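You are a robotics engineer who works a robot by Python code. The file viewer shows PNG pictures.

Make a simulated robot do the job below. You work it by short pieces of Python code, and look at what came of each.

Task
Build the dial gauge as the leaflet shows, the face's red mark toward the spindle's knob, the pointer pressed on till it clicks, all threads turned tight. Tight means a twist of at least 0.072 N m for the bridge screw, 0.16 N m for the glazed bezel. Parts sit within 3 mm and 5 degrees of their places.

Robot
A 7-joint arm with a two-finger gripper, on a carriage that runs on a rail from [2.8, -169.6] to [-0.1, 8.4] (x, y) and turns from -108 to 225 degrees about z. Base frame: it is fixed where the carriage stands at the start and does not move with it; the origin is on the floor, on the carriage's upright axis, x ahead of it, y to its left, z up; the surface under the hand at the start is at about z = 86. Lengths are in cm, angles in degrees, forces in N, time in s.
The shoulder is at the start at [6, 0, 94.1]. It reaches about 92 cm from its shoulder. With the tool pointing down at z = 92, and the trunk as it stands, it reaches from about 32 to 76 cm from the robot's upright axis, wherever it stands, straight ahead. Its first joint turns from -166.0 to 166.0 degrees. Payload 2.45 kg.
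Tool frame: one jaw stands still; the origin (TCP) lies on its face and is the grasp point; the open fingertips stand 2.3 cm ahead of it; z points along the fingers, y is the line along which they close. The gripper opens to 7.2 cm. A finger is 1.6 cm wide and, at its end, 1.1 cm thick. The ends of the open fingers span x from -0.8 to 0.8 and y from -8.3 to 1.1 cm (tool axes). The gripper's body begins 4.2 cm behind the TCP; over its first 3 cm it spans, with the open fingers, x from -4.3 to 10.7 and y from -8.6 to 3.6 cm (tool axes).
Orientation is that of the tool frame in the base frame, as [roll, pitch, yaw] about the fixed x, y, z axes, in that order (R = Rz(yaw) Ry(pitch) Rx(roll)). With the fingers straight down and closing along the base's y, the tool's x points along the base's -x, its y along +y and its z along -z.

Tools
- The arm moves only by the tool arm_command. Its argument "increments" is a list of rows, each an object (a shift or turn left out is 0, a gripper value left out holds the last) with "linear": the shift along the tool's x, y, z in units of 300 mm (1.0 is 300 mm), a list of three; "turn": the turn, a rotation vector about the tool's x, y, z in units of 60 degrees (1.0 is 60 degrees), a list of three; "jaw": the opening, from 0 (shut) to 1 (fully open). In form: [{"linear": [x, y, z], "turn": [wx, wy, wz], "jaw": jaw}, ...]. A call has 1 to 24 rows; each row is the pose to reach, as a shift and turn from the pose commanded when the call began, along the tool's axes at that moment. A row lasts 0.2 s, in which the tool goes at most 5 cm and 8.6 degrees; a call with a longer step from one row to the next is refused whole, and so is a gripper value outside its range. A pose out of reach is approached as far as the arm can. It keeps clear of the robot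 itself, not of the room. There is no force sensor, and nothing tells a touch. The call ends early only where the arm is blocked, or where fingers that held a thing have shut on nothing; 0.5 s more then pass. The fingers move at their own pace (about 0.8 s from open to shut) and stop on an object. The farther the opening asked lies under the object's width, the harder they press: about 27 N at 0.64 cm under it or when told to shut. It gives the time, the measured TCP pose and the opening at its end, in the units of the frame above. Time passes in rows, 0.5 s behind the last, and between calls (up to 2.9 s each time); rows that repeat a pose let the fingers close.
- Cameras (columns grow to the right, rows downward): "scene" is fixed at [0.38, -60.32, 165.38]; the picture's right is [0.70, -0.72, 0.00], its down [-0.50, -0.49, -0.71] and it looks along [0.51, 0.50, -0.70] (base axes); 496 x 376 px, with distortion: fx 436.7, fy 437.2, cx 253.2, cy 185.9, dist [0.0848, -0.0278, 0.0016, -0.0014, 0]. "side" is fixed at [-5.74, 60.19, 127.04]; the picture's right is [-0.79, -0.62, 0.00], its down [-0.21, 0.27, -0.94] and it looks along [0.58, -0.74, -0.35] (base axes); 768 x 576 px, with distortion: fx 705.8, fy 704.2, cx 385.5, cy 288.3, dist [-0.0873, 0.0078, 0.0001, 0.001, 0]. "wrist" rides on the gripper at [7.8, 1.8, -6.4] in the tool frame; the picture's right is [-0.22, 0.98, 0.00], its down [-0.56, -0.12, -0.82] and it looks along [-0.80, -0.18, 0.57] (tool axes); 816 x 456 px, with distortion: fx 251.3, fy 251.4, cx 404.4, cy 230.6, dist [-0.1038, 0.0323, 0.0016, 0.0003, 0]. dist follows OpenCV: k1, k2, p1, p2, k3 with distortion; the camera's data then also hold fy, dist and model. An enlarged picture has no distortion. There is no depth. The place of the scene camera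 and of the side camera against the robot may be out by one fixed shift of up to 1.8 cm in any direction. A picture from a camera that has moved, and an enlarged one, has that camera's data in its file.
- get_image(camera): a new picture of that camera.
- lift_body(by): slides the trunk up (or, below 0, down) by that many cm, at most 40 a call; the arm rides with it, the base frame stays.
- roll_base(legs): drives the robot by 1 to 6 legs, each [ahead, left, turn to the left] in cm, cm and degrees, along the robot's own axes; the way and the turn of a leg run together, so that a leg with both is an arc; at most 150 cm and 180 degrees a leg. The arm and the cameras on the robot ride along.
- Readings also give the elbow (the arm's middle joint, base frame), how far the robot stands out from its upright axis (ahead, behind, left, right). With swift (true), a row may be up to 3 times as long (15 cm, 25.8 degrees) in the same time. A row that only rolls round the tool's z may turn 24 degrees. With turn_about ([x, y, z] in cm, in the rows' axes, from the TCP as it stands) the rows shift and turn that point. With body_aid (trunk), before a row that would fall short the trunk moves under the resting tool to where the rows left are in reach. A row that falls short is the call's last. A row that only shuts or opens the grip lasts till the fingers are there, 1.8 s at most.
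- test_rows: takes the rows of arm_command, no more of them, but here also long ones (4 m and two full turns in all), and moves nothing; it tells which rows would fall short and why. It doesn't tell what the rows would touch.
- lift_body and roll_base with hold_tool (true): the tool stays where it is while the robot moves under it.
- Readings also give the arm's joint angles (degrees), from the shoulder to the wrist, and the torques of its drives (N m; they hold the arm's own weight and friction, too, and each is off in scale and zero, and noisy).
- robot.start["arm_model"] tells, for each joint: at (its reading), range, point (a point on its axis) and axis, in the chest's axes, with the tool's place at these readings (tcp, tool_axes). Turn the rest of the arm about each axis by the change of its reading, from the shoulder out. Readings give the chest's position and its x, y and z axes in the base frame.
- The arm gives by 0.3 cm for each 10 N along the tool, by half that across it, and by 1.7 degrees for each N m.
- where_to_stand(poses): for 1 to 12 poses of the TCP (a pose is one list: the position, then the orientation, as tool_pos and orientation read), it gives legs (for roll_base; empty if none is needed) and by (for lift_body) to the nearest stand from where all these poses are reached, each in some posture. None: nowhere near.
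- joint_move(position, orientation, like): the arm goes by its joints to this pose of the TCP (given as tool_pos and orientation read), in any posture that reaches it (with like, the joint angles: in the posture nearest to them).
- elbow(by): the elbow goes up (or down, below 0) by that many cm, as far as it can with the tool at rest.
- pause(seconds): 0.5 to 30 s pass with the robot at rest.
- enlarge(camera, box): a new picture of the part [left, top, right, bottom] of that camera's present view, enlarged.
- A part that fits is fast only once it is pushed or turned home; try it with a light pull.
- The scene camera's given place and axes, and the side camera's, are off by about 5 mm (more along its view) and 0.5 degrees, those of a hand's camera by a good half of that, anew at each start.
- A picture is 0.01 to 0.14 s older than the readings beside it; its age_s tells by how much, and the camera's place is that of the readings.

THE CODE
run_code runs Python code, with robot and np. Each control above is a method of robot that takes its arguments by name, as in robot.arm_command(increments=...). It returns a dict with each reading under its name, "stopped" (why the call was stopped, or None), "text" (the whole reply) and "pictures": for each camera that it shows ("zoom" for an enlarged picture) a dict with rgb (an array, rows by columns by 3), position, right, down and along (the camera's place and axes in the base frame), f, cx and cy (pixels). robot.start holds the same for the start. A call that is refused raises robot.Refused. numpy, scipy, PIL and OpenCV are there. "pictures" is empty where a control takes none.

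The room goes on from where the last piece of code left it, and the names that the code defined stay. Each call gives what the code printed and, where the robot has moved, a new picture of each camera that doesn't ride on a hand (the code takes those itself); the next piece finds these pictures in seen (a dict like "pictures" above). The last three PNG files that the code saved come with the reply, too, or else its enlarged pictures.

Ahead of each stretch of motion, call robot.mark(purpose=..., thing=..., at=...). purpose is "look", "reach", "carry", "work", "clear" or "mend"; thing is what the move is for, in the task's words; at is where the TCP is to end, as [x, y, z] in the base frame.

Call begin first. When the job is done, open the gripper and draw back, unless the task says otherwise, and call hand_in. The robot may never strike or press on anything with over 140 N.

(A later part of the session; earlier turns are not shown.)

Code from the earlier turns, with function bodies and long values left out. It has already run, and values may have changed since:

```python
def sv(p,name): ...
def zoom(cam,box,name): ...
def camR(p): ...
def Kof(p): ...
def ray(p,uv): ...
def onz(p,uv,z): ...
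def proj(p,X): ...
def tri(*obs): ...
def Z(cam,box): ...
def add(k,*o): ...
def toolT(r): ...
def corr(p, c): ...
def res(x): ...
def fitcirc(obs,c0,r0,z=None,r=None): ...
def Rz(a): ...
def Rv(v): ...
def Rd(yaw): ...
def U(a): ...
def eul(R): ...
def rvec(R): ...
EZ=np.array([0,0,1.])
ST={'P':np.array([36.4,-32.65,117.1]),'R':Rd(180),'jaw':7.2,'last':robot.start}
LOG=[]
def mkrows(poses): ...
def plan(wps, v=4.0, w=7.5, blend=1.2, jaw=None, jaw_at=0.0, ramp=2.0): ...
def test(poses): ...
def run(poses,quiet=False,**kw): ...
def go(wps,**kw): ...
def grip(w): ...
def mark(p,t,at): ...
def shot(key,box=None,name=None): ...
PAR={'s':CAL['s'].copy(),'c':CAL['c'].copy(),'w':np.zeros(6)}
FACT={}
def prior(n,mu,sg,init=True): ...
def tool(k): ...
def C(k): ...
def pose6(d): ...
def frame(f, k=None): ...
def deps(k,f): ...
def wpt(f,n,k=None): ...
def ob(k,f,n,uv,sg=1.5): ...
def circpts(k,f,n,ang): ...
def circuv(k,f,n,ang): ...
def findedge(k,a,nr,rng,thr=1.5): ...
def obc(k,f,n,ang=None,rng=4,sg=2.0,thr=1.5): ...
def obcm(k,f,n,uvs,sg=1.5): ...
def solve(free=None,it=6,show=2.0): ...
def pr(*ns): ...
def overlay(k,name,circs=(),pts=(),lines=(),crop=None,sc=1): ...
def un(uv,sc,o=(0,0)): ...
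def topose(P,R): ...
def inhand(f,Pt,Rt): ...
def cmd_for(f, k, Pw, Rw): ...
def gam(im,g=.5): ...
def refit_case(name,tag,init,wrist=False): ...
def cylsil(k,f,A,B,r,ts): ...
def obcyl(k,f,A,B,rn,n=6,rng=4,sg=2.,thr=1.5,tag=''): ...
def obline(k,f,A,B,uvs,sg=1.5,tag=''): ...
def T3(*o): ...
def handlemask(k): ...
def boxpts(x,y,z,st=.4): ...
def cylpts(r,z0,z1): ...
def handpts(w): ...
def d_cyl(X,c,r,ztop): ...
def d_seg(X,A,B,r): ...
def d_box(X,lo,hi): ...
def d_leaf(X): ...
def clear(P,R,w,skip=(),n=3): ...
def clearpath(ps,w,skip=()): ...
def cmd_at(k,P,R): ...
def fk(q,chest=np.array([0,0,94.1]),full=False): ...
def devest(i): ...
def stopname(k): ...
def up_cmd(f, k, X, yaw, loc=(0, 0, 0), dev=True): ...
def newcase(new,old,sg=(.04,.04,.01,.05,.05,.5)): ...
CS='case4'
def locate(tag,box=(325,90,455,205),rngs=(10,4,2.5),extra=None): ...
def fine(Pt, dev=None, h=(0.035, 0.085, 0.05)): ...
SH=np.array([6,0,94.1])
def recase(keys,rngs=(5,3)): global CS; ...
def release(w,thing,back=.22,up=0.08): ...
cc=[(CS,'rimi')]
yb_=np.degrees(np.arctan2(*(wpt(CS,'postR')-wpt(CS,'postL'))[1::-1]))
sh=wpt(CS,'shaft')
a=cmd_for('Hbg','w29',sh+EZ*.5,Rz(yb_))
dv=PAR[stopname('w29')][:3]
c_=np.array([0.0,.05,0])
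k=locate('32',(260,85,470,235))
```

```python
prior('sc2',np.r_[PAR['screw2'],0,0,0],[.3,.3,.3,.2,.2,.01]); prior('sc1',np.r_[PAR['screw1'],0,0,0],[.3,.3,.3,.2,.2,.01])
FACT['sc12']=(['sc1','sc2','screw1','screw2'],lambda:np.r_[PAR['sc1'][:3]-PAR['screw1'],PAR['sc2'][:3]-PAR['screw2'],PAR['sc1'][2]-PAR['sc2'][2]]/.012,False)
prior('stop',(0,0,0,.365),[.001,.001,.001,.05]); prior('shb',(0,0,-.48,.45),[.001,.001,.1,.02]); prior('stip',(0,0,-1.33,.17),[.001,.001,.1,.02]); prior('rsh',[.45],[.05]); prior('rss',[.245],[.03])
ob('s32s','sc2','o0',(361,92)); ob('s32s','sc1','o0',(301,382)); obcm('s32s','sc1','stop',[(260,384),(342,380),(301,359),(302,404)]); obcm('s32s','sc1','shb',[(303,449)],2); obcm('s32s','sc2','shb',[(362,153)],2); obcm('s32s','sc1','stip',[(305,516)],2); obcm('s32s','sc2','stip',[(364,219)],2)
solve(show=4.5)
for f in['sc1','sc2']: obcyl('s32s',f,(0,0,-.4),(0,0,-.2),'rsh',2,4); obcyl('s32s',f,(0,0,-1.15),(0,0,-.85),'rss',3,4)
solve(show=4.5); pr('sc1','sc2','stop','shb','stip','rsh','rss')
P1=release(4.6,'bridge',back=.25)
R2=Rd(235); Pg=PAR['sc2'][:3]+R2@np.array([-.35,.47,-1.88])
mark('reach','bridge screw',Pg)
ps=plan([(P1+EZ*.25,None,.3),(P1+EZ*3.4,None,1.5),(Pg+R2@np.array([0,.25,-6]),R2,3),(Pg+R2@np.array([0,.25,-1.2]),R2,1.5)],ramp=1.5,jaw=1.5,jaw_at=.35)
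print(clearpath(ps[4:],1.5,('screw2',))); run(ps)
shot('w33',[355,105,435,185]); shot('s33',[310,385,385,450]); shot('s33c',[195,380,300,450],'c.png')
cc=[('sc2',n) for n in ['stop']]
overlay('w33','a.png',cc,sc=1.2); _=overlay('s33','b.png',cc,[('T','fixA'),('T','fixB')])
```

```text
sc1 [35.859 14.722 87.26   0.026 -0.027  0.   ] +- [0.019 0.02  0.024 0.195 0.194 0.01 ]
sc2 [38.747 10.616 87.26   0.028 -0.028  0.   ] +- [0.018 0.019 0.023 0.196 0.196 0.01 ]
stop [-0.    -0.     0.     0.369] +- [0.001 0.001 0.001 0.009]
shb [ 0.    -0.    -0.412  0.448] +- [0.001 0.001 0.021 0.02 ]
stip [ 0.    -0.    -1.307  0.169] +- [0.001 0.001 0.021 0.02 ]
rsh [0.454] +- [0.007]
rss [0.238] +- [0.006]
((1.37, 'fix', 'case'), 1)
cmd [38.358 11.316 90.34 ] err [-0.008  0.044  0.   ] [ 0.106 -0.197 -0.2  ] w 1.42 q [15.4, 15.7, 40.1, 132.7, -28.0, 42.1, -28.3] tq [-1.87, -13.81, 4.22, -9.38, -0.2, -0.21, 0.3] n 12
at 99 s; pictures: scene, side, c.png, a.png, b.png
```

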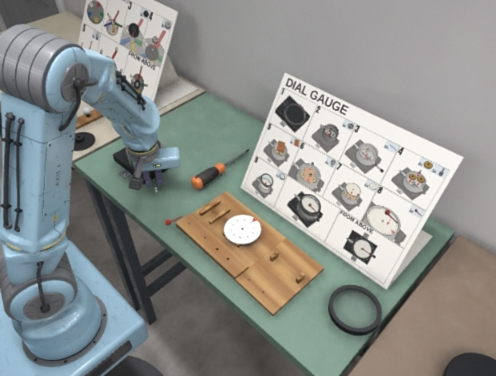

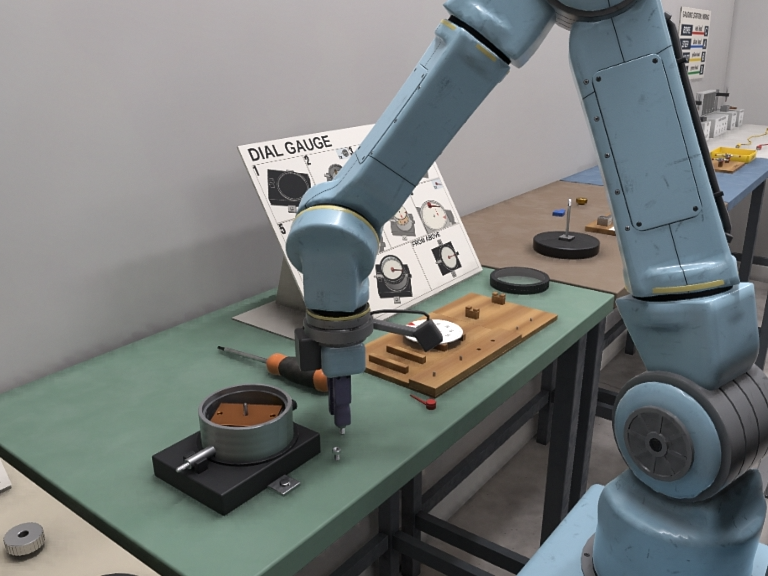

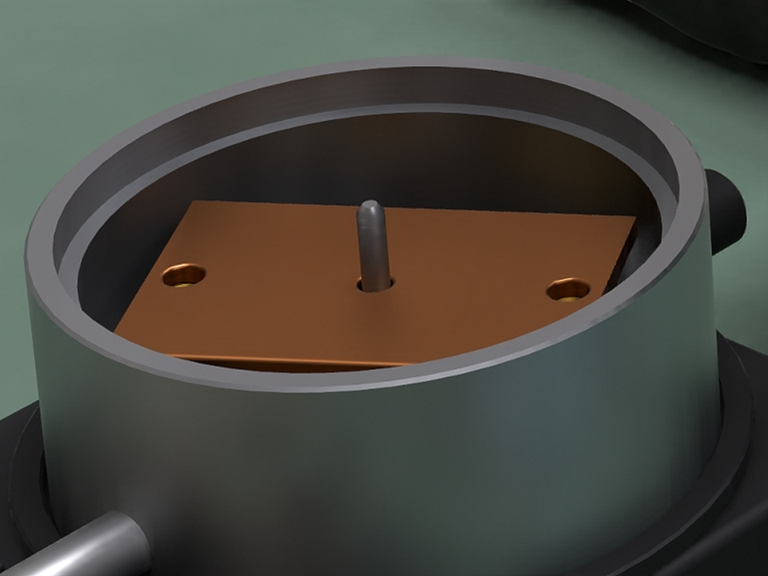

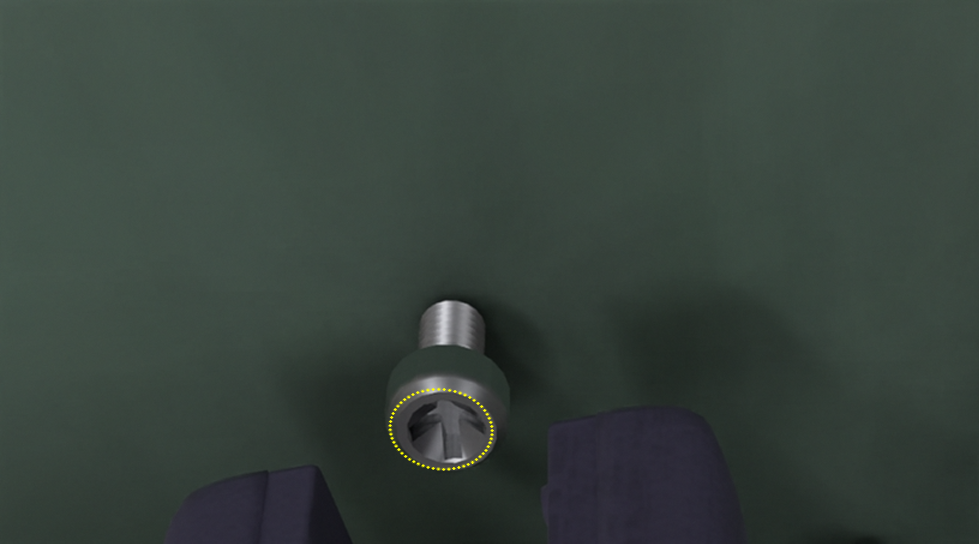

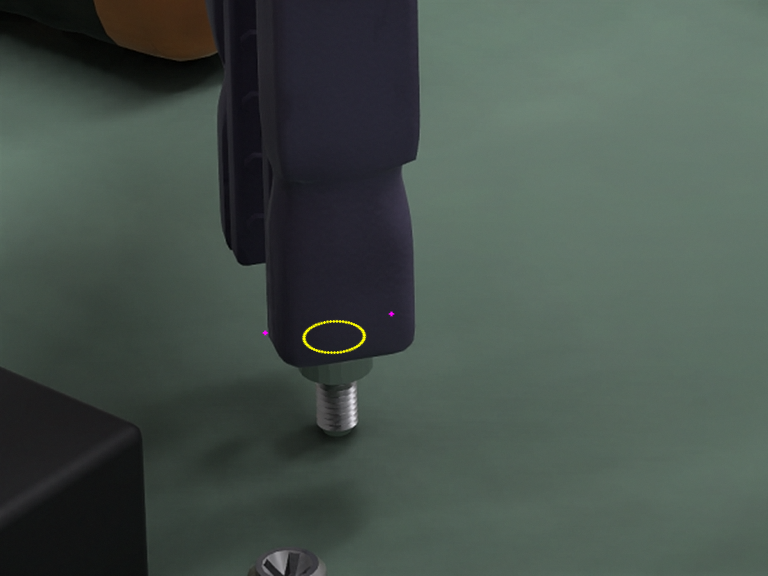

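```python
ob('w33','sc2','o0',un((446,428),1.2)); ob('s33','T','fixB',(268,335),2); solve([stopname('w33')]); pr(stopname('w33'))
recase(['s33c'])
PAR['bg1']=topose(*frame('Hbg','w32')); prior('bg1',PAR['bg1'],[.05,.05,.05,.2,.2,1])
for n,uv in {'bF':(184,275),'bE':(568,290),'o0':(376,284),'b1':(192,200),'b4':(637,216)}.items(): ob('s33c','bg1',n,uv)
solve(['bg1']); print(wpt('bg1','bE')-wpt(CS,'postR'),wpt('bg1','bF')-wpt(CS,'postL'))
Pg=fine(PAR['sc2'][:3]+R2@np.array([-.35,.48,-1.90]))
go([(Pg+R2@np.array([0,.2,-.15]),R2,.5),(Pg,R2,.15)],ramp=1)
shot('w34',[355,105,435,185]); obc('w34','sc2','stop',np.arange(0,360,20),rng=7); solve([stopname('w34')]); print(inhand('sc2',*tool('w34')))
_=overlay('w34','a.png',cc,sc=1.2)
```

```text
big ('pt', 's33', 'T', 'fixB') [-1.731 -2.263]
T48 [-0.138 -0.027 -0.037  0.051 -0.12  -0.072] +- [0.021 0.018 0.027 0.119 0.119 0.12 ]
[-0.044  0.004  0.304] [-0.031  0.026  0.322]
cmd [38.615 11.109 89.11 ] err [ 0.175 -0.019  0.04 ] [ 0.106 -0.197 -0.2  ] w 1.42 q [14.2, 17.6, 38.5, 133.0, -29.8, 39.9, -26.0] tq [-0.64, -14.98, 4.8, -9.65, -0.21, -0.08, 0.22] n 5
[  0.311  -0.366   1.83   -0.072  -0.099 125.085]
at 100 s; pictures: scene, side, a.png
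```

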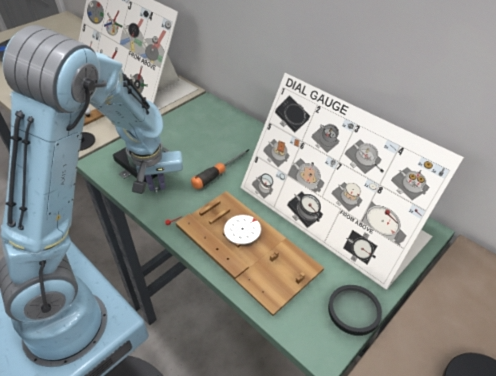

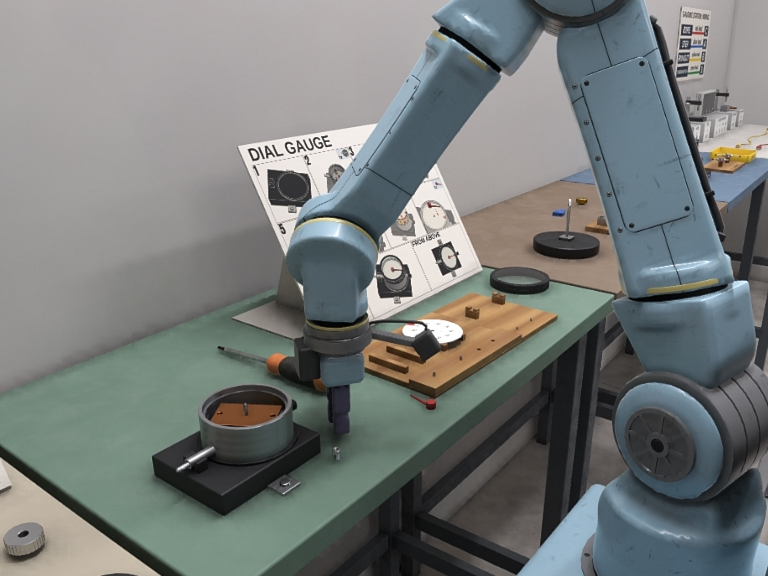

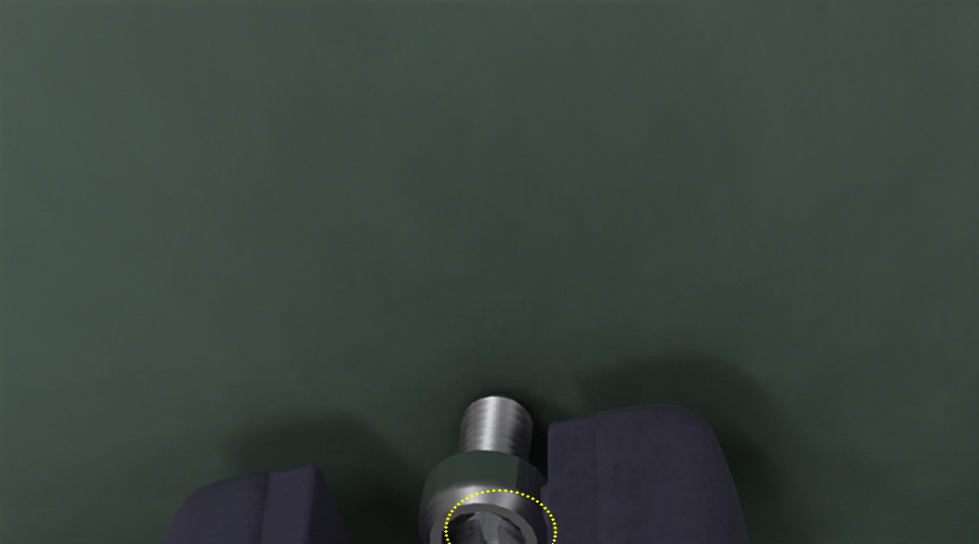

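```python
FACT.pop(('ci','w34','sc2','stop'))
grip(0)
prior('Hs2',[.33,-.39,1.87,0,0,125],[.12,.04,.08,5,5,.01])
hole=wpt(CS,PAR['postR']+[0,0,.3]); a=up_cmd('Hs2',None,hole+EZ*.9,243,(0,0,-1.31),dev=False)
mark('carry','bridge screw',a[0]-EZ*1.3)
go([(ST['P']+EZ*1.5,None,1),(ST['P']+EZ*7+[0,1,0],None,2.5),(a[0]+EZ*1.7,a[1],2.5),(a[0],a[1],.8)],ramp=1.5)
k=locate('35',(300,100,500,230)); shot('w35z',[365,135,425,195]); shot('s35z',[240,375,310,430]); shot('c35',[115,122,179,170])
cc=[('Hs2',n) for n in ['stop','shb','stip']]+[(CS,'rimi')]; pp=[('bg1','bE')]
overlay('w35z','a.png',cc,pp,sc=1.2); overlay('s35z','b.png',cc,pp); _=overlay('c35','c.png',cc,pp,sc=2)
```

```text
cmd [38.615 11.109 89.11 ] err [ 0.175 -0.019  0.04 ] [ 0.106 -0.197 -0.2  ] w 0.78 q [14.2, 17.6, 38.5, 133.0, -29.8, 39.9, -26.0] tq [-1.12, -14.87, 4.92, -8.86, -0.16, -0.17, 0.32] n 1
cmd [40.669 18.943 95.122] err [0.131 0.127 0.018] [ 0.178 -0.09   0.2  ] w 0.78 q [9.8, 18.4, 46.4, 119.4, -32.7, 57.1, -31.6] tq [-1.84, -15.0, 4.39, -11.18, -0.21, -0.14, 0.34] n 11
at 103 s; pictures: scene, side, a.png, b.png, c.png
```

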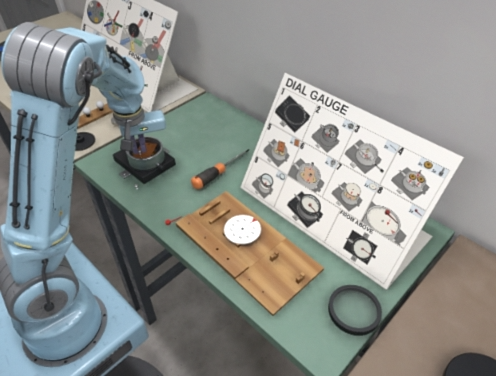

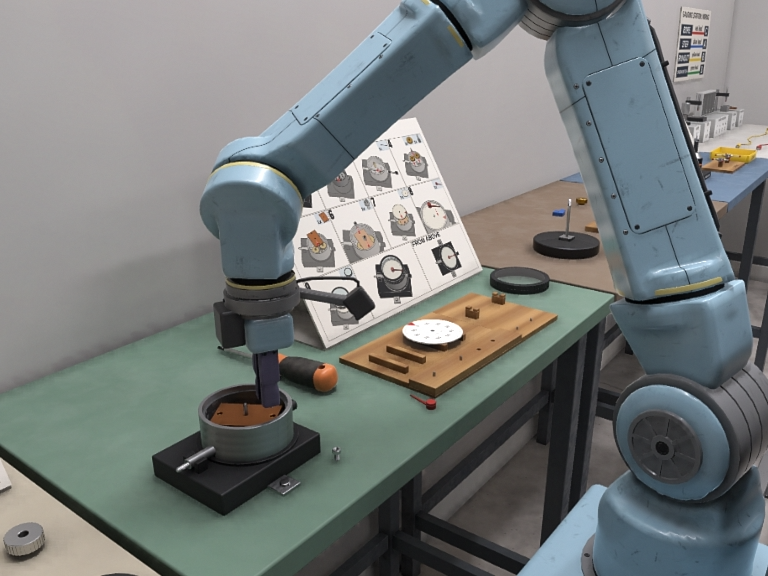

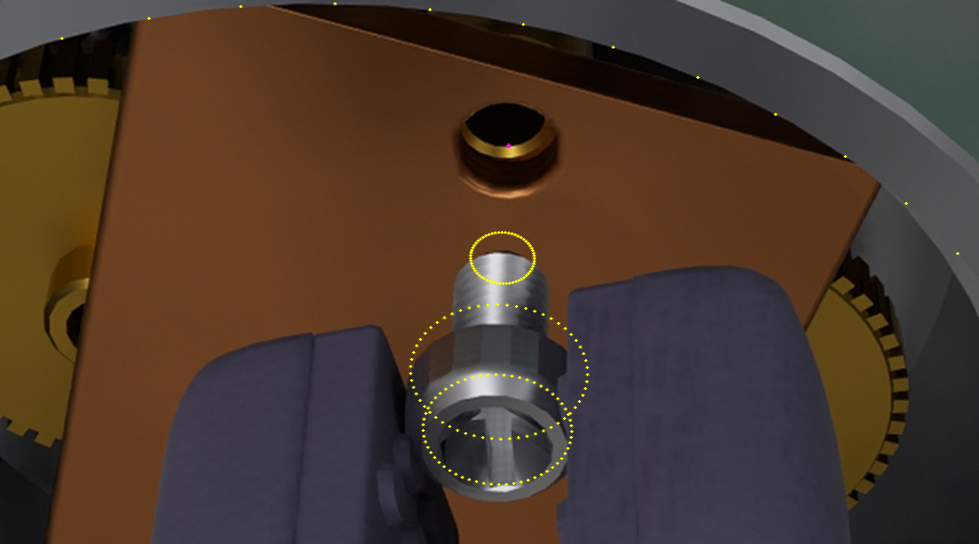

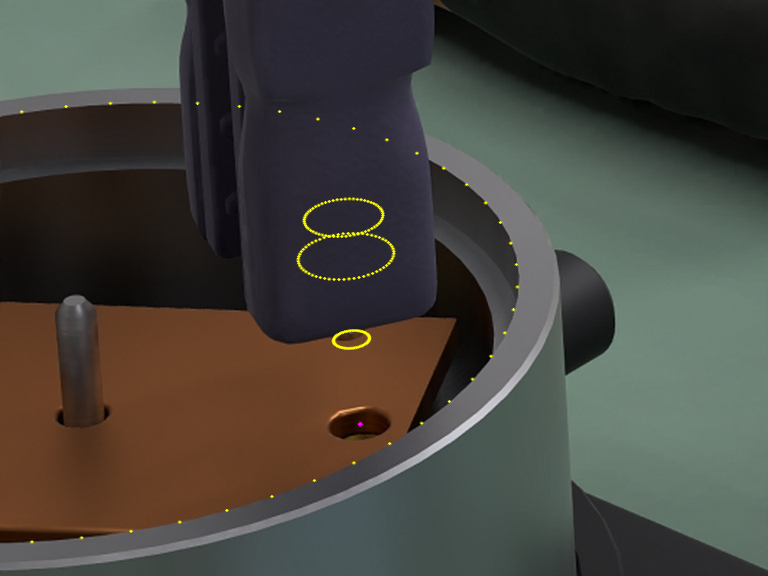

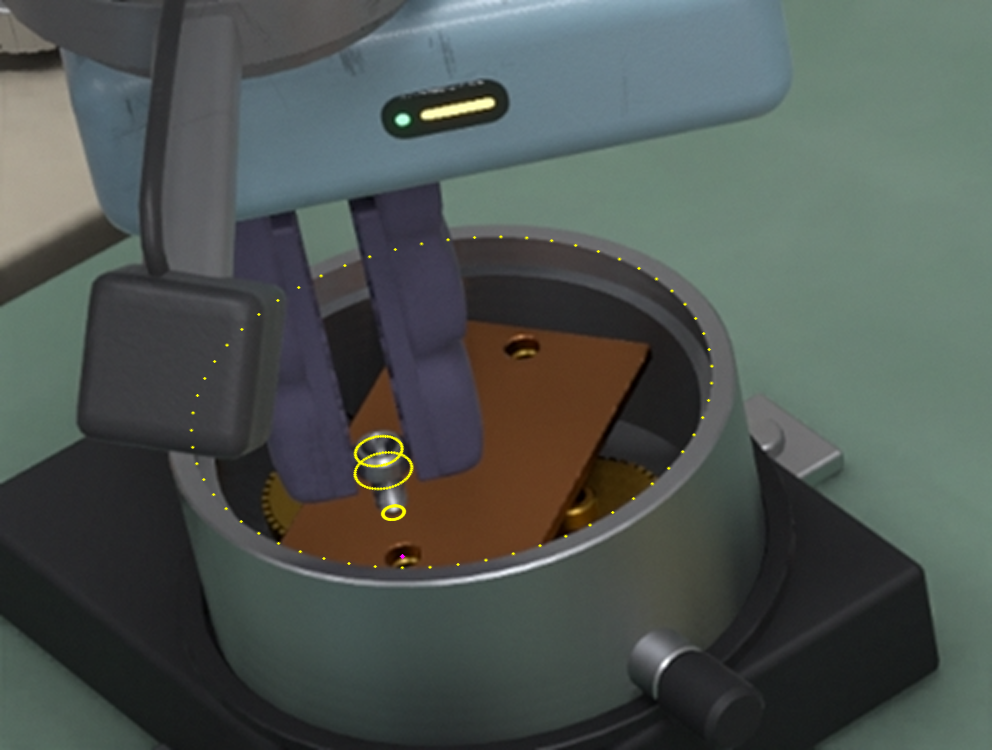

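```python
prior('sthr',(0,0,-1.22,.238),[.001,.001,.03,.005])
obcm('w35z','Hs2','stop',un([(497,396),(497,500),(423,448),(452,408),(545,409)],1.2)); obcm('w35z','Hs2','shb',un([(497,324),(440,340),(555,341)],1.2)); obcm('w35z','Hs2','sthr',un([(502,251),(470,262),(535,263)],1.2))
obcm('s35z','Hs2','stip',[(350,340)],2); obline('s35z','Hs2',(0,0,0),(0,0,-1.3),[(350,336)],3); ob('c35','Hs2','o0',un((378,445),2)); obcm('c35','Hs2','sthr',un([(392,514)],2))
ob('w35z','bg1','bE',un((508,149),1.2)); ob('s35z','bg1','bE',(359,424)); ob('c35','bg1','bF',un((521,347),2))
solve(['Hs2','bg1',stopname('w35')]); pr('Hs2',stopname('w35'))
hole=(wpt(CS,PAR['postR']+[0,0,.3])+wpt('bg1','bE'))/2
e=wpt('Hs2',(0,0,-1.31),'w35')-hole; print(e)
def wallgap(P,R,w):
    X=np.array([[x,y,2.3] for x in(-.8,.8) for y in(1.15,-w-1.15)])@R.T+P; c=PAR[CS]; return np.linalg.norm(X[:,:2]-c[:2],axis=1),X[0,2]-c[2]
Pt=tool('w35')[0]-e; print(wallgap(Pt-EZ*.35,ST['R'],.78))
def fine(Pt,dev=None,h=(.0,.075,.06)):
    dev=PAR['T%d'%len(LOG)][:3] if dev is None and 'T%d'%len(LOG) in PAR else (devest(len(LOG)-1)[:3] if dev is None else dev)
    er=np.r_[Pt[:2]-SH[:2],0]; er/=np.linalg.norm(er); B=np.array([er,np.cross(EZ,er),EZ]); m=B@(Pt-ST['P']-dev); d=B@dev
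    wgt=np.clip(np.abs(m)/.06,0,1); d2=(1-wgt)*d-wgt*np.array(h)*np.sign(m); d2[0]=.035 if m[2]<-.1 else d[0]
    return Pt-B.T@d2
go([(fine(Pt+EZ*.12),None,.4)],ramp=1)
k=locate('36',(300,100,500,230)); pr(stopname(k)); e=wpt('Hs2',(0,0,-1.31),k)-hole; print(e)
shot('w36z',[365,135,425,195]); _=overlay('w36z','a.png',cc,pp,sc=1.2)
```

```text
Hs2 [  0.272  -0.4     1.787  -0.099  -0.323 125.   ] +- [0.021 0.009 0.025 0.621 0.501 0.01 ]
T51 [-0.016  0.007  0.014  0.108 -0.031  0.119] +- [0.009 0.009 0.014 0.105 0.099 0.117]
[0.035 0.049 0.993]
(array([3.159, 1.278, 4.073, 2.871]), np.float64(3.063034564203349))
cmd [40.606 18.848 94.202] err [0.094 0.012 0.078] [ 0.268 -0.136  0.2  ] w 0.78 q [9.3, 19.1, 45.9, 120.4, -33.1, 55.4, -30.2] tq [-1.19, -16.23, 5.39, -10.89, -0.12, -0.19, 0.31] n 4
T52 [ 0.018  0.026  0.054  0.133 -0.043  0.103] +- [0.009 0.009 0.014 0.109 0.103 0.119]
[ 0.008 -0.025  0.113]
at 104 s; pictures: scene, side, a.png
```

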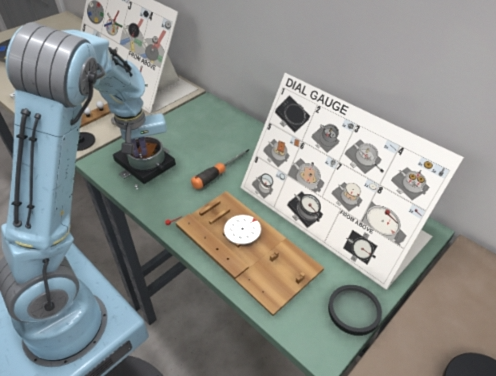

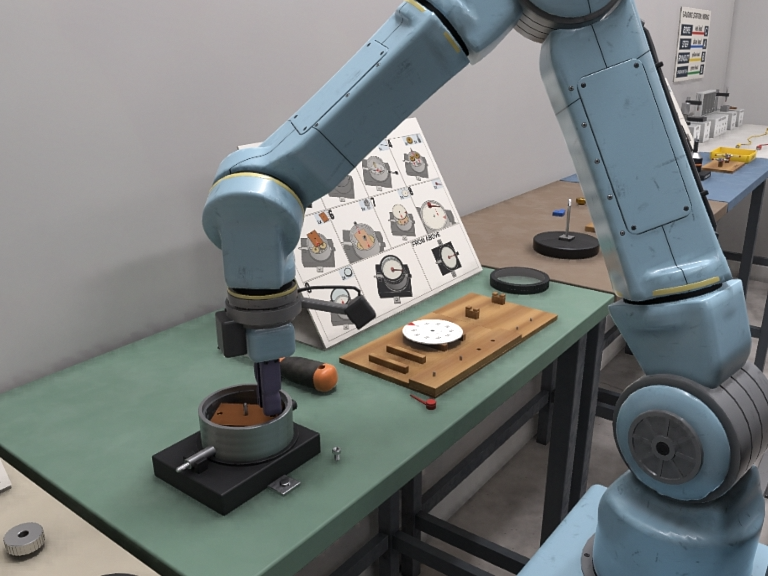

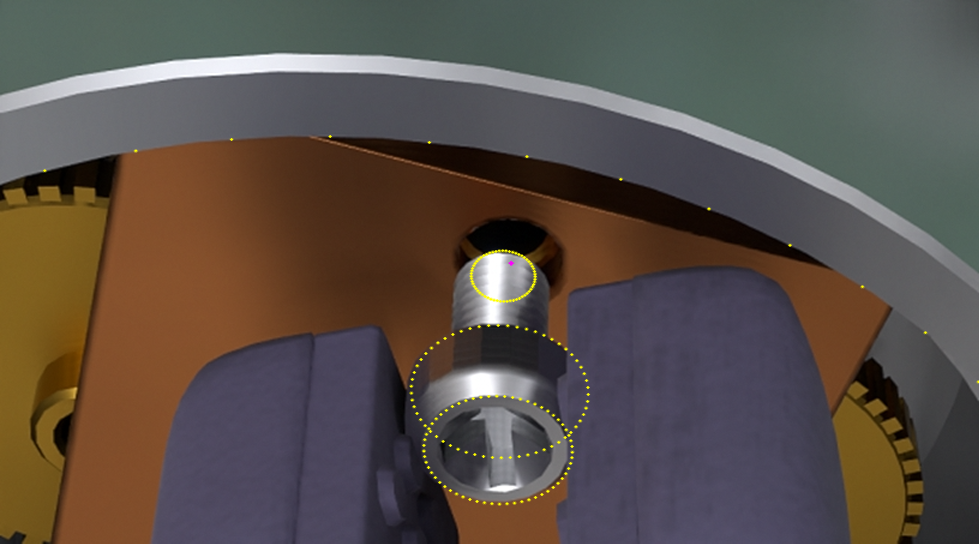

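```python
def about(P,R,c,ang,dz=0):
    Q=Rz(ang); return c+Q@(P-c)+EZ*dz,Q@R
axc=wpt('Hs2',(0,0,-1.31)); c_=np.array([-.02,.025,0])
a=about(ST['P'],ST['R'],axc,-11,-.15); b=about(ST['P'],ST['R'],axc,-13,-.65)
go([(a[0]+c_,a[1],.15),(b[0]+c_,b[1],.15)],ramp=1,w=6)
k=locate('37',(300,100,500,230)); pr(stopname(k)); e=wpt('Hs2',(0,0,-1.31),k)-hole; print(e,wallgap(*tool(k),.78))
shot('w37z',[365,135,425,195]); _=overlay('w37z','a.png',cc,pp,sc=1.2)
```

```text
cmd [40.689 18.913 93.552] err [0.121 0.027 0.148] [0.141 0.012 0.   ] w 0.78 q [6.2, 19.1, 42.2, 120.7, -31.9, 53.8, -17.4] tq [-1.42, -16.47, 5.09, -10.45, -0.11, -0.07, 0.27] n 7
T53 [ 0.007  0.047  0.034  0.103 -0.031 -0.011] +- [0.01  0.009 0.015 0.109 0.111 0.119]
[-0.025  0.018 -0.556] (array([2.803, 1.666, 3.903, 3.186]), np.float64(2.85887676273164))
at 106 s; pictures: scene, side, a.png
```

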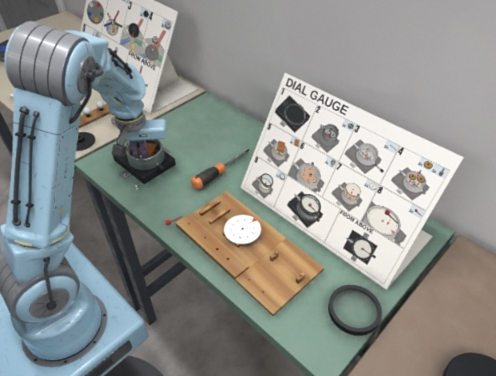

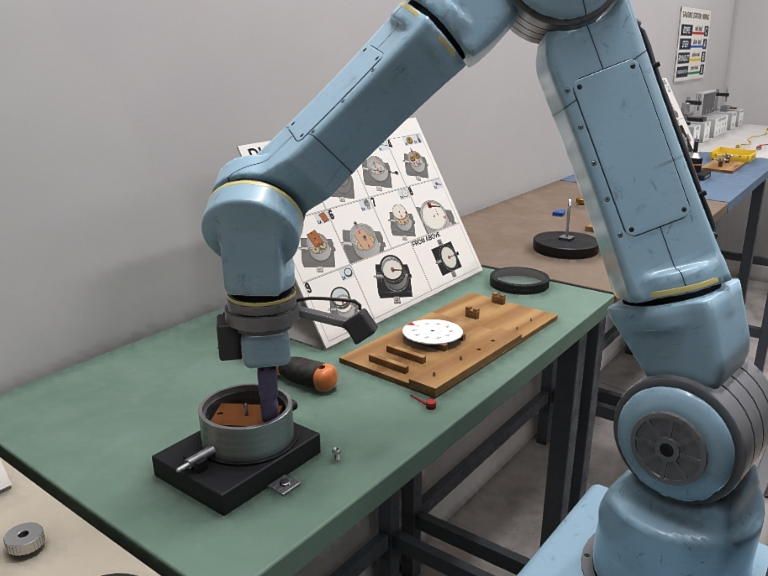

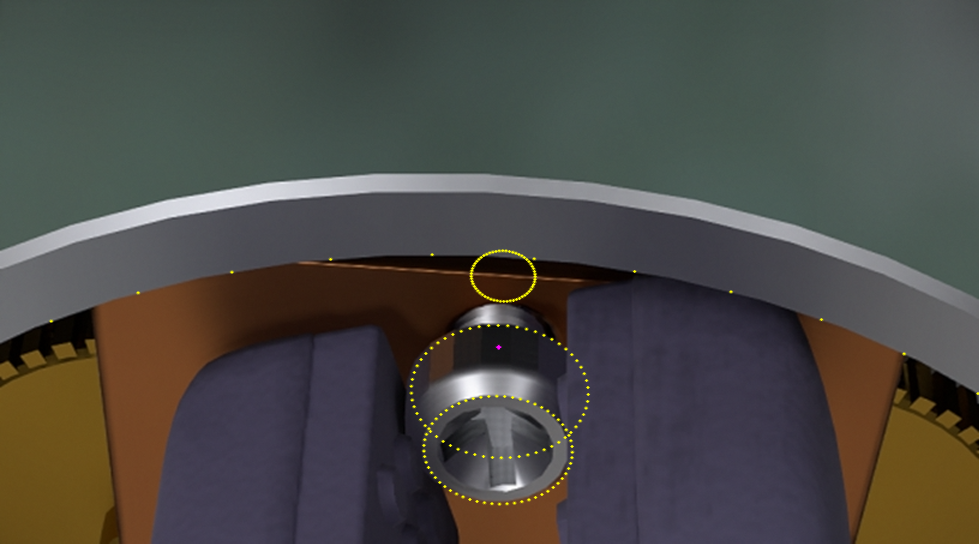

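```python
axc=wpt('Hs2',(0,0,-1.31))
a=about(ST['P'],ST['R'],axc,-3,-.17); b=about(ST['P'],ST['R'],axc,-23,-.2)
mark('work','bridge screw',b[0])
go([(a[0],a[1],.12),(b[0],b[1],.15)],ramp=1,w=7)
k=locate('38',(300,100,500,230)); pr(stopname(k)); e=wpt('Hs2',(0,0,-1.31),k)-hole; print(e,wallgap(*tool(k),1.2))
shot('w38z',[365,135,425,195]); _=overlay('w38z','a.png',cc,pp,sc=1.2)
```

```text
cmd [40.882 18.925 93.352] err [0.148 0.235 0.318] [-0.043 -0.135  0.3  ] w 0.78 q [1.8, 18.3, 36.6, 120.3, -29.3, 53.5, 2.6] tq [-0.17, -13.29, 1.87, -8.21, -0.35, -0.12, 0.37] n 6
T54 [ 0.007  0.07   0.218 -0.025 -0.036  0.212] +- [0.01  0.008 0.014 0.103 0.115 0.119]
[-0.023  0.034 -0.571] (array([2.079, 2.713, 3.469, 3.883]), np.float64(2.84045534066901))
at 107 s; pictures: scene, side, a.png
```

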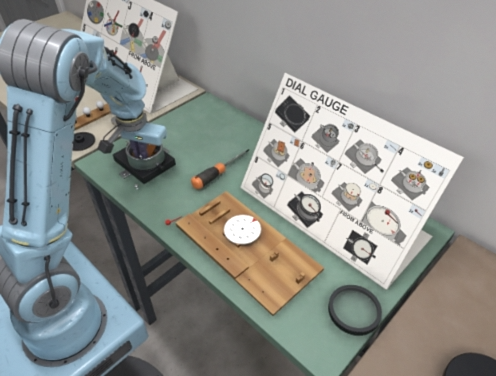

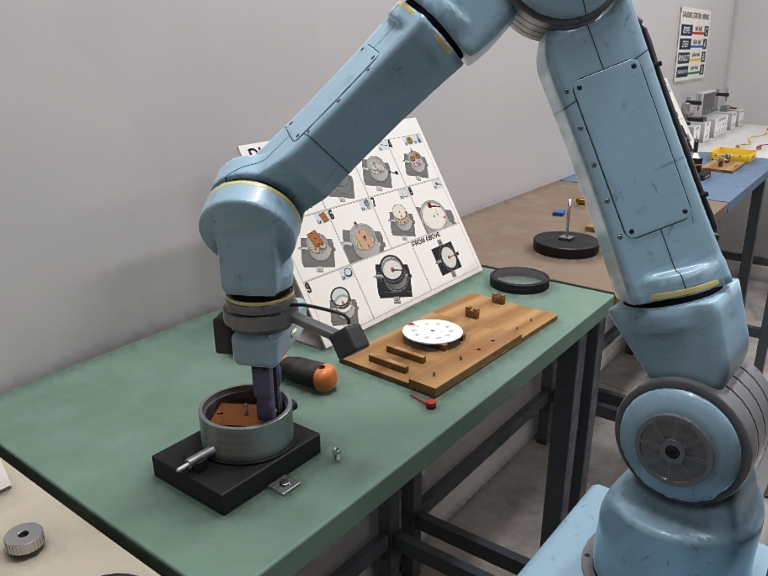

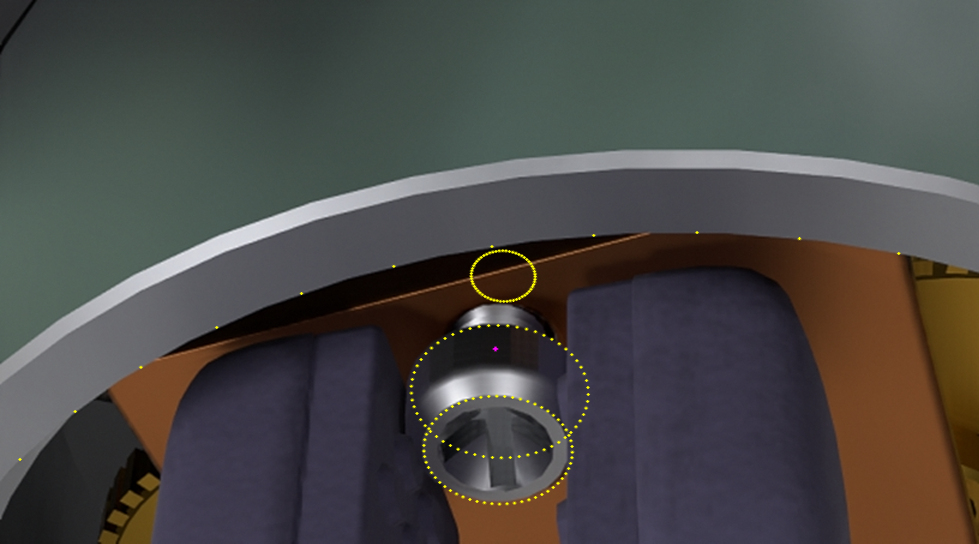

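```python
P1=ST['P']+EZ*.15; mark('clear','bridge screw',P1+EZ*3)
run([(P1,ST['R'],None),(P1,ST['R'],1.25)],quiet=True); yv=ST['R'][:,1]
R2=Rd(225); Pg=PAR['sc1'][:3]+R2@np.array([.38,.5,-1.88])
mark('reach','bridge screw',Pg)
ps=plan([(P1+yv*.18+EZ*.3,None,.3),(P1+yv*.18+EZ*3.2,None,1.5),(Pg+R2@np.array([0,.22,-6.3]),R2,3),(Pg+R2@np.array([0,.22,-1.2]),R2,1.5)],ramp=1.5,jaw=1.58,jaw_at=.35)
print(clearpath(ps[4:],1.5,('screw1','screw2'))); run(ps)
shot('w39',[355,115,435,195]); shot('s39',[300,405,375,470]); shot('s39c',[240,385,310,437],'c.png')
cc=[('sc1',n) for n in ['stop']]
overlay('w39','a.png',cc,sc=1.2); _=overlay('s39','b.png',cc,[('T','fixA'),('T','fixB')])
```

```text
((1.08, 'mov', 'nest'), 5)
cmd [35.081 14.963 90.34 ] err [ 0.089 -0.023 -0.02 ] [-0.141  0.    -0.1  ] w 1.61 q [7.0, 13.8, 38.7, 134.9, -25.6, 41.1, -12.4] tq [-0.82, -14.02, 3.88, -9.77, -0.08, -0.12, 0.33] n 11
at 111 s; pictures: scene, side, c.png, a.png, b.png
```

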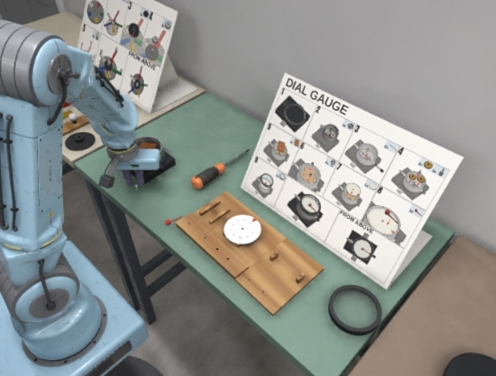

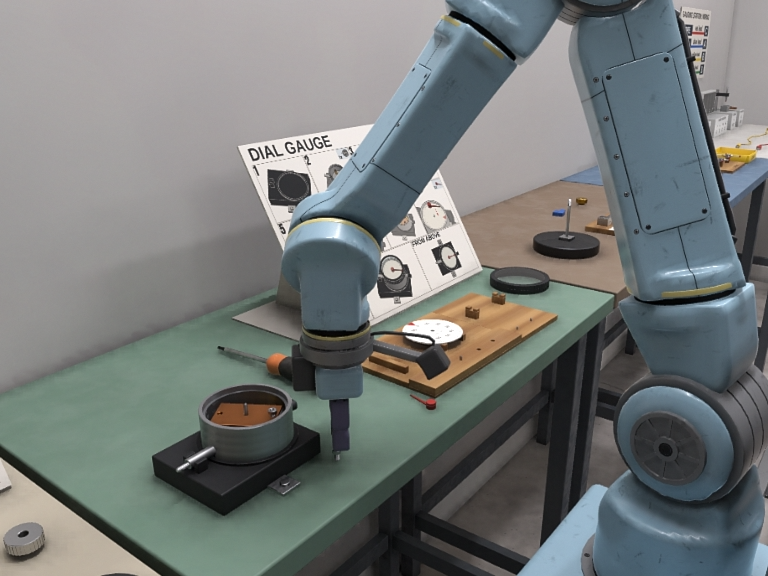

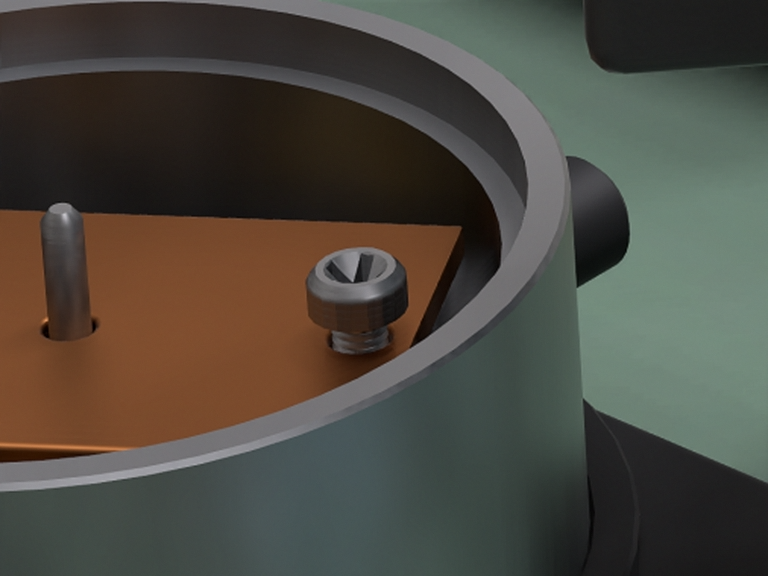

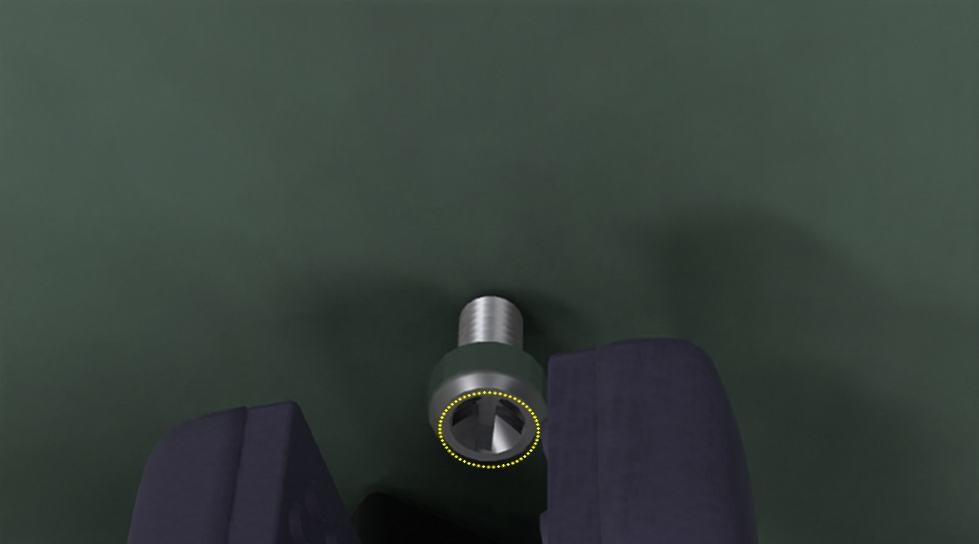

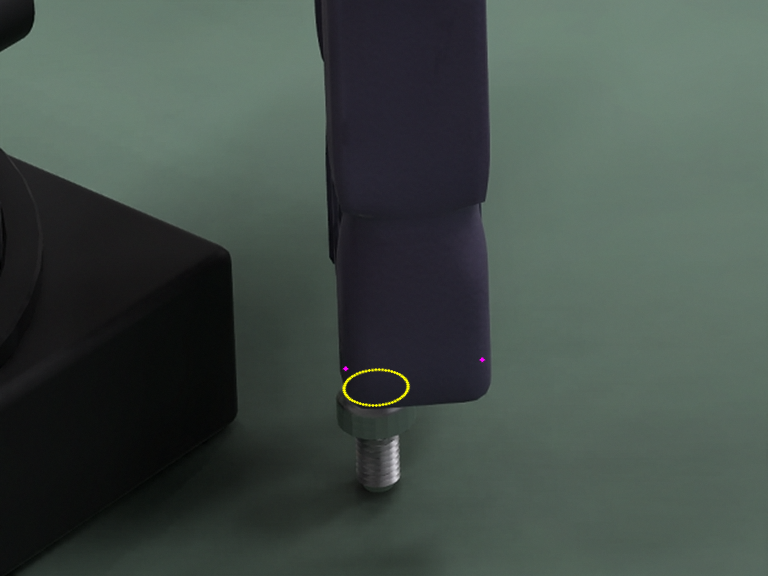

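```python
ob('w39','sc1','o0',un((487,426),1.2)); solve([stopname('w39')]); pr(stopname('w39'))
Pg=fine(PAR['sc1'][:3]+R2@np.array([.38,.50,-1.90]))
go([(Pg+R2@np.array([0,.17,-.15]),R2,.5),(Pg,R2,.15)],ramp=1)
grip(0)
prior('Hs1',[-.38,-.4,1.85,0,0,135],[.12,.03,.08,2,3,.01])
hole=wpt(CS,PAR['postL']+[0,0,.3]); a=up_cmd('Hs1',None,hole+EZ*.9,226,(0,0,-1.31),dev=False)
mark('carry','bridge screw',a[0]-EZ*1.5)
go([(ST['P']+EZ*1.5,None,1),(ST['P']+EZ*7.3+[.3,.3,0],None,2.5),(a[0]+EZ*1.9,a[1],2.5),(a[0],a[1],.8)],ramp=1.5)
k=locate('40',(300,60,500,230)); shot('w40z',[365,145,425,205]); shot('s40',[190,365,305,450]); shot('s40z',[195,380,255,430]); shot('c40',[115,122,179,170])
recase(['w40','s40','c40']); pr(CS)
cc=[('Hs1',n) for n in ['stop','shb','stip']]+[(CS,'rimi')]; pp=[('bg1','bF'),(CS,PAR['postL']+[0,0,.3])]
overlay('w40z','a.png',cc,pp,sc=1.2); overlay('s40z','b.png',cc,pp); _=overlay('c40','c.png',cc,pp,sc=2)
```

```text
T56 [ 0.03  -0.049 -0.046 -0.087  0.065 -0.025] +- [0.026 0.019 0.031 0.119 0.119 0.12 ]
cmd [35.239 14.724 89.1  ] err [ 0.181 -0.144  0.01 ] [-0.212  0.071 -0.1  ] w 1.61 q [6.0, 15.5, 37.4, 135.6, -27.1, 38.7, -10.0] tq [-1.5, -13.8, 4.01, -9.11, -0.1, -0.05, 0.28] n 5
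cmd [35.239 14.724 89.1  ] err [ 0.171 -0.144  0.02 ] [-0.141  0.    -0.1  ] w 0.76 q [6.0, 15.5, 37.3, 135.6, -27.1, 38.7, -10.0] tq [-0.9, -13.99, 4.2, -8.71, -0.19, -0.16, 0.25] n 1
cmd [44.8   21.439 95.093] err [ 0.27   0.061 -0.063] [ 0.144 -0.139 -0.1  ] w 0.76 q [1.7, 23.5, 39.4, 110.5, -35.1, 61.1, -15.4] tq [-0.93, -19.46, 5.89, -11.22, -0.13, -0.06, 0.3] n 13
case9 [43.093 19.943 88.428 -0.09  -0.039 91.562] +- [0.008 0.007 0.005 0.042 0.043 0.699]
at 116 s; pictures: scene, side, a.png, b.png, c.png
```

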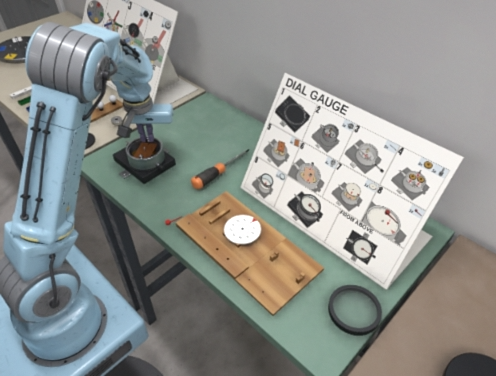

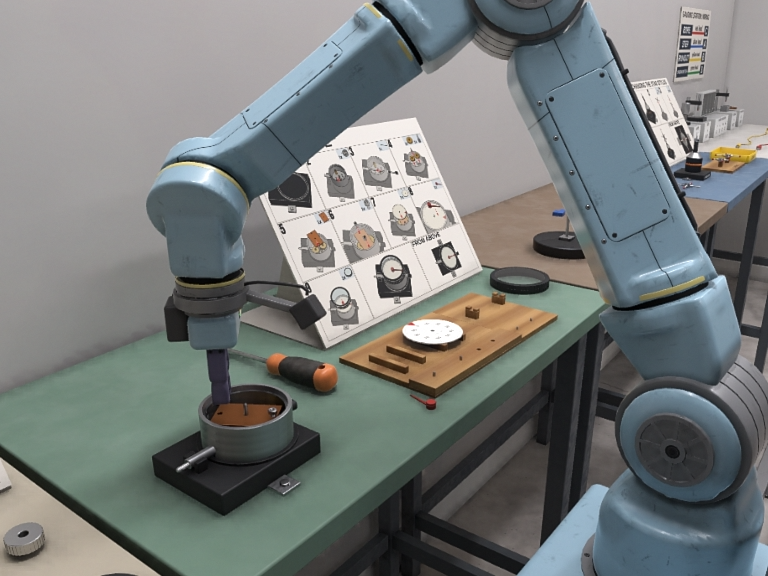

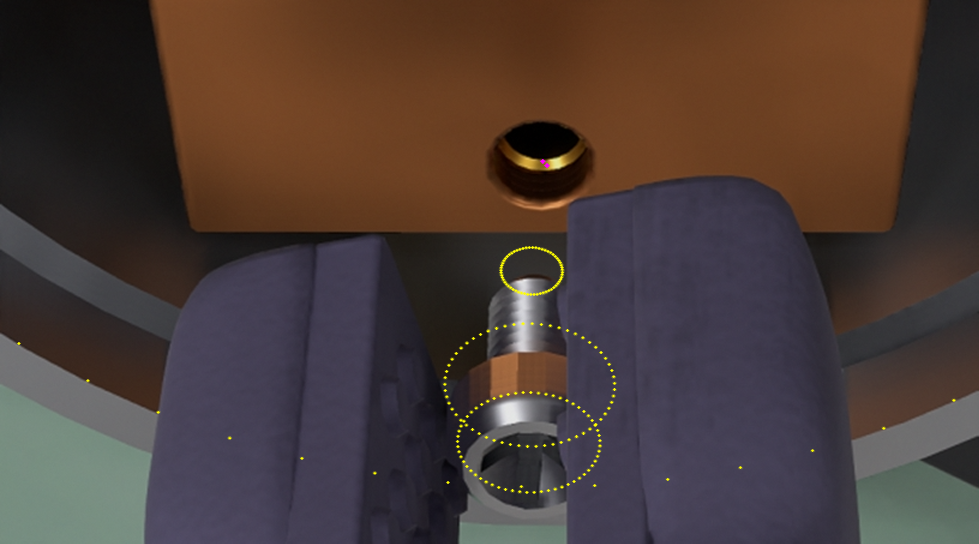

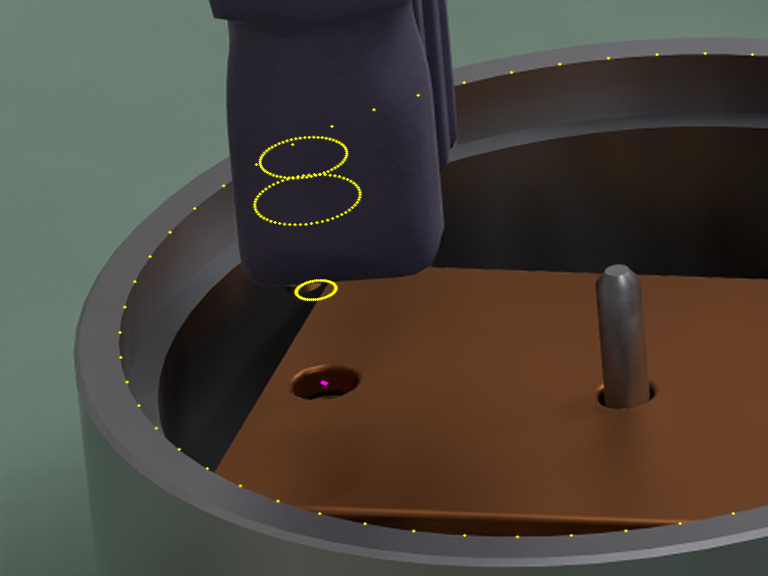

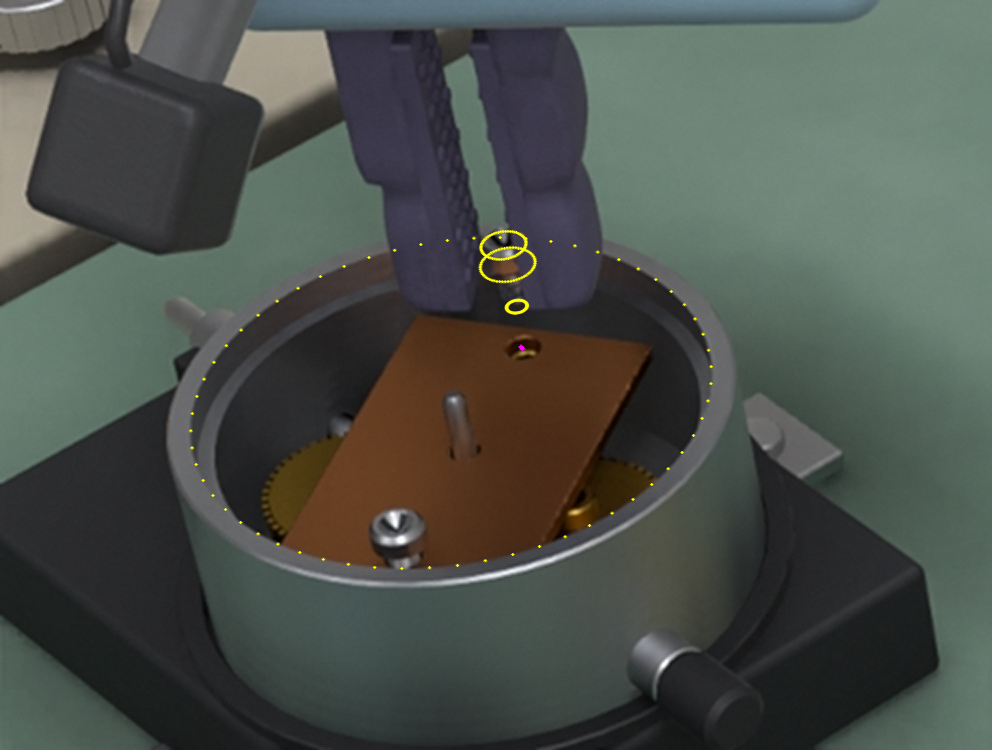

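```python
obcm('w40z','Hs1','stop',un([(532,421),(532,520),(463,470),(485,435)],1.2)); obcm('w40z','Hs1','shb',un([(525,352),(480,364)],1.2)); obcm('w40z','Hs1','sthr',un([(533,276),(500,289)],1.2))
obcm('s40z','Hs1','stip',[(308,292)],2); obline('s40z','Hs1',(0,0,0),(0,0,-1.3),[(308,287)],2.5); ob('c40','Hs1','o0',un((503,236),2))
PAR['bg2']=PAR['bg1'].copy(); prior('bg2',PAR['bg1'],[.04,.04,.02,.1,.1,.7])
ob('w40z','bg2','bF',un((541,165),1.2)); ob('s40z','bg2','bF',(326,383)); ob('c40','bg2','bF',un((523,348),2))
solve(['Hs1','bg2',stopname('w40')]); pr('Hs1',stopname('w40'))
hole=(wpt(CS,PAR['postL']+[0,0,.3])+wpt('bg2','bF'))/2; print(wpt('bg2','bF')-hole)
e=wpt('Hs1',(0,0,-1.31),'w40')-hole; print(e)
Pt=tool('w40')[0]-e; print(wallgap(Pt-EZ*.55,ST['R'],.78))
go([(fine(Pt+EZ*.12),None,.4)],ramp=1)
k=locate('41',(300,60,500,230)); pr(stopname(k)); e=wpt('Hs1',(0,0,-1.31),k)-hole; print(e)
shot('w41z',[365,145,425,205]); _=overlay('w41z','a.png',cc,pp,sc=1.2)
```

```text
big ('li', 's40z', 'Hs1', '(0, 0, 0)(0, 0, -1.3)') [2.231]
Hs1 [ -0.501  -0.398   1.764   0.17   -0.196 135.   ] +- [0.027 0.011 0.027 0.887 0.594 0.01 ]
T59 [ 0.023 -0.042 -0.009  0.056 -0.043 -0.081] +- [0.014 0.012 0.011 0.11  0.112 0.116]
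[ 0.003 -0.001  0.007]
[0.123 0.049 0.971]
(array([3.084, 3.609, 1.644, 2.493]), np.float64(2.8346036074136833))
cmd [44.643 21.38  94.173] err [0.097 0.02  0.007] [ 0.144 -0.139 -0.1  ] w 0.76 q [1.3, 24.0, 39.0, 111.7, -35.2, 59.2, -14.1] tq [-0.63, -18.74, 5.48, -10.75, -0.1, -0.18, 0.25] n 4
T60 [ 0.019 -0.022  0.043  0.061 -0.114 -0.051] +- [0.011 0.011 0.009 0.109 0.111 0.119]
[-0.034  0.01   0.104]
at 117 s; pictures: scene, side, a.png
```

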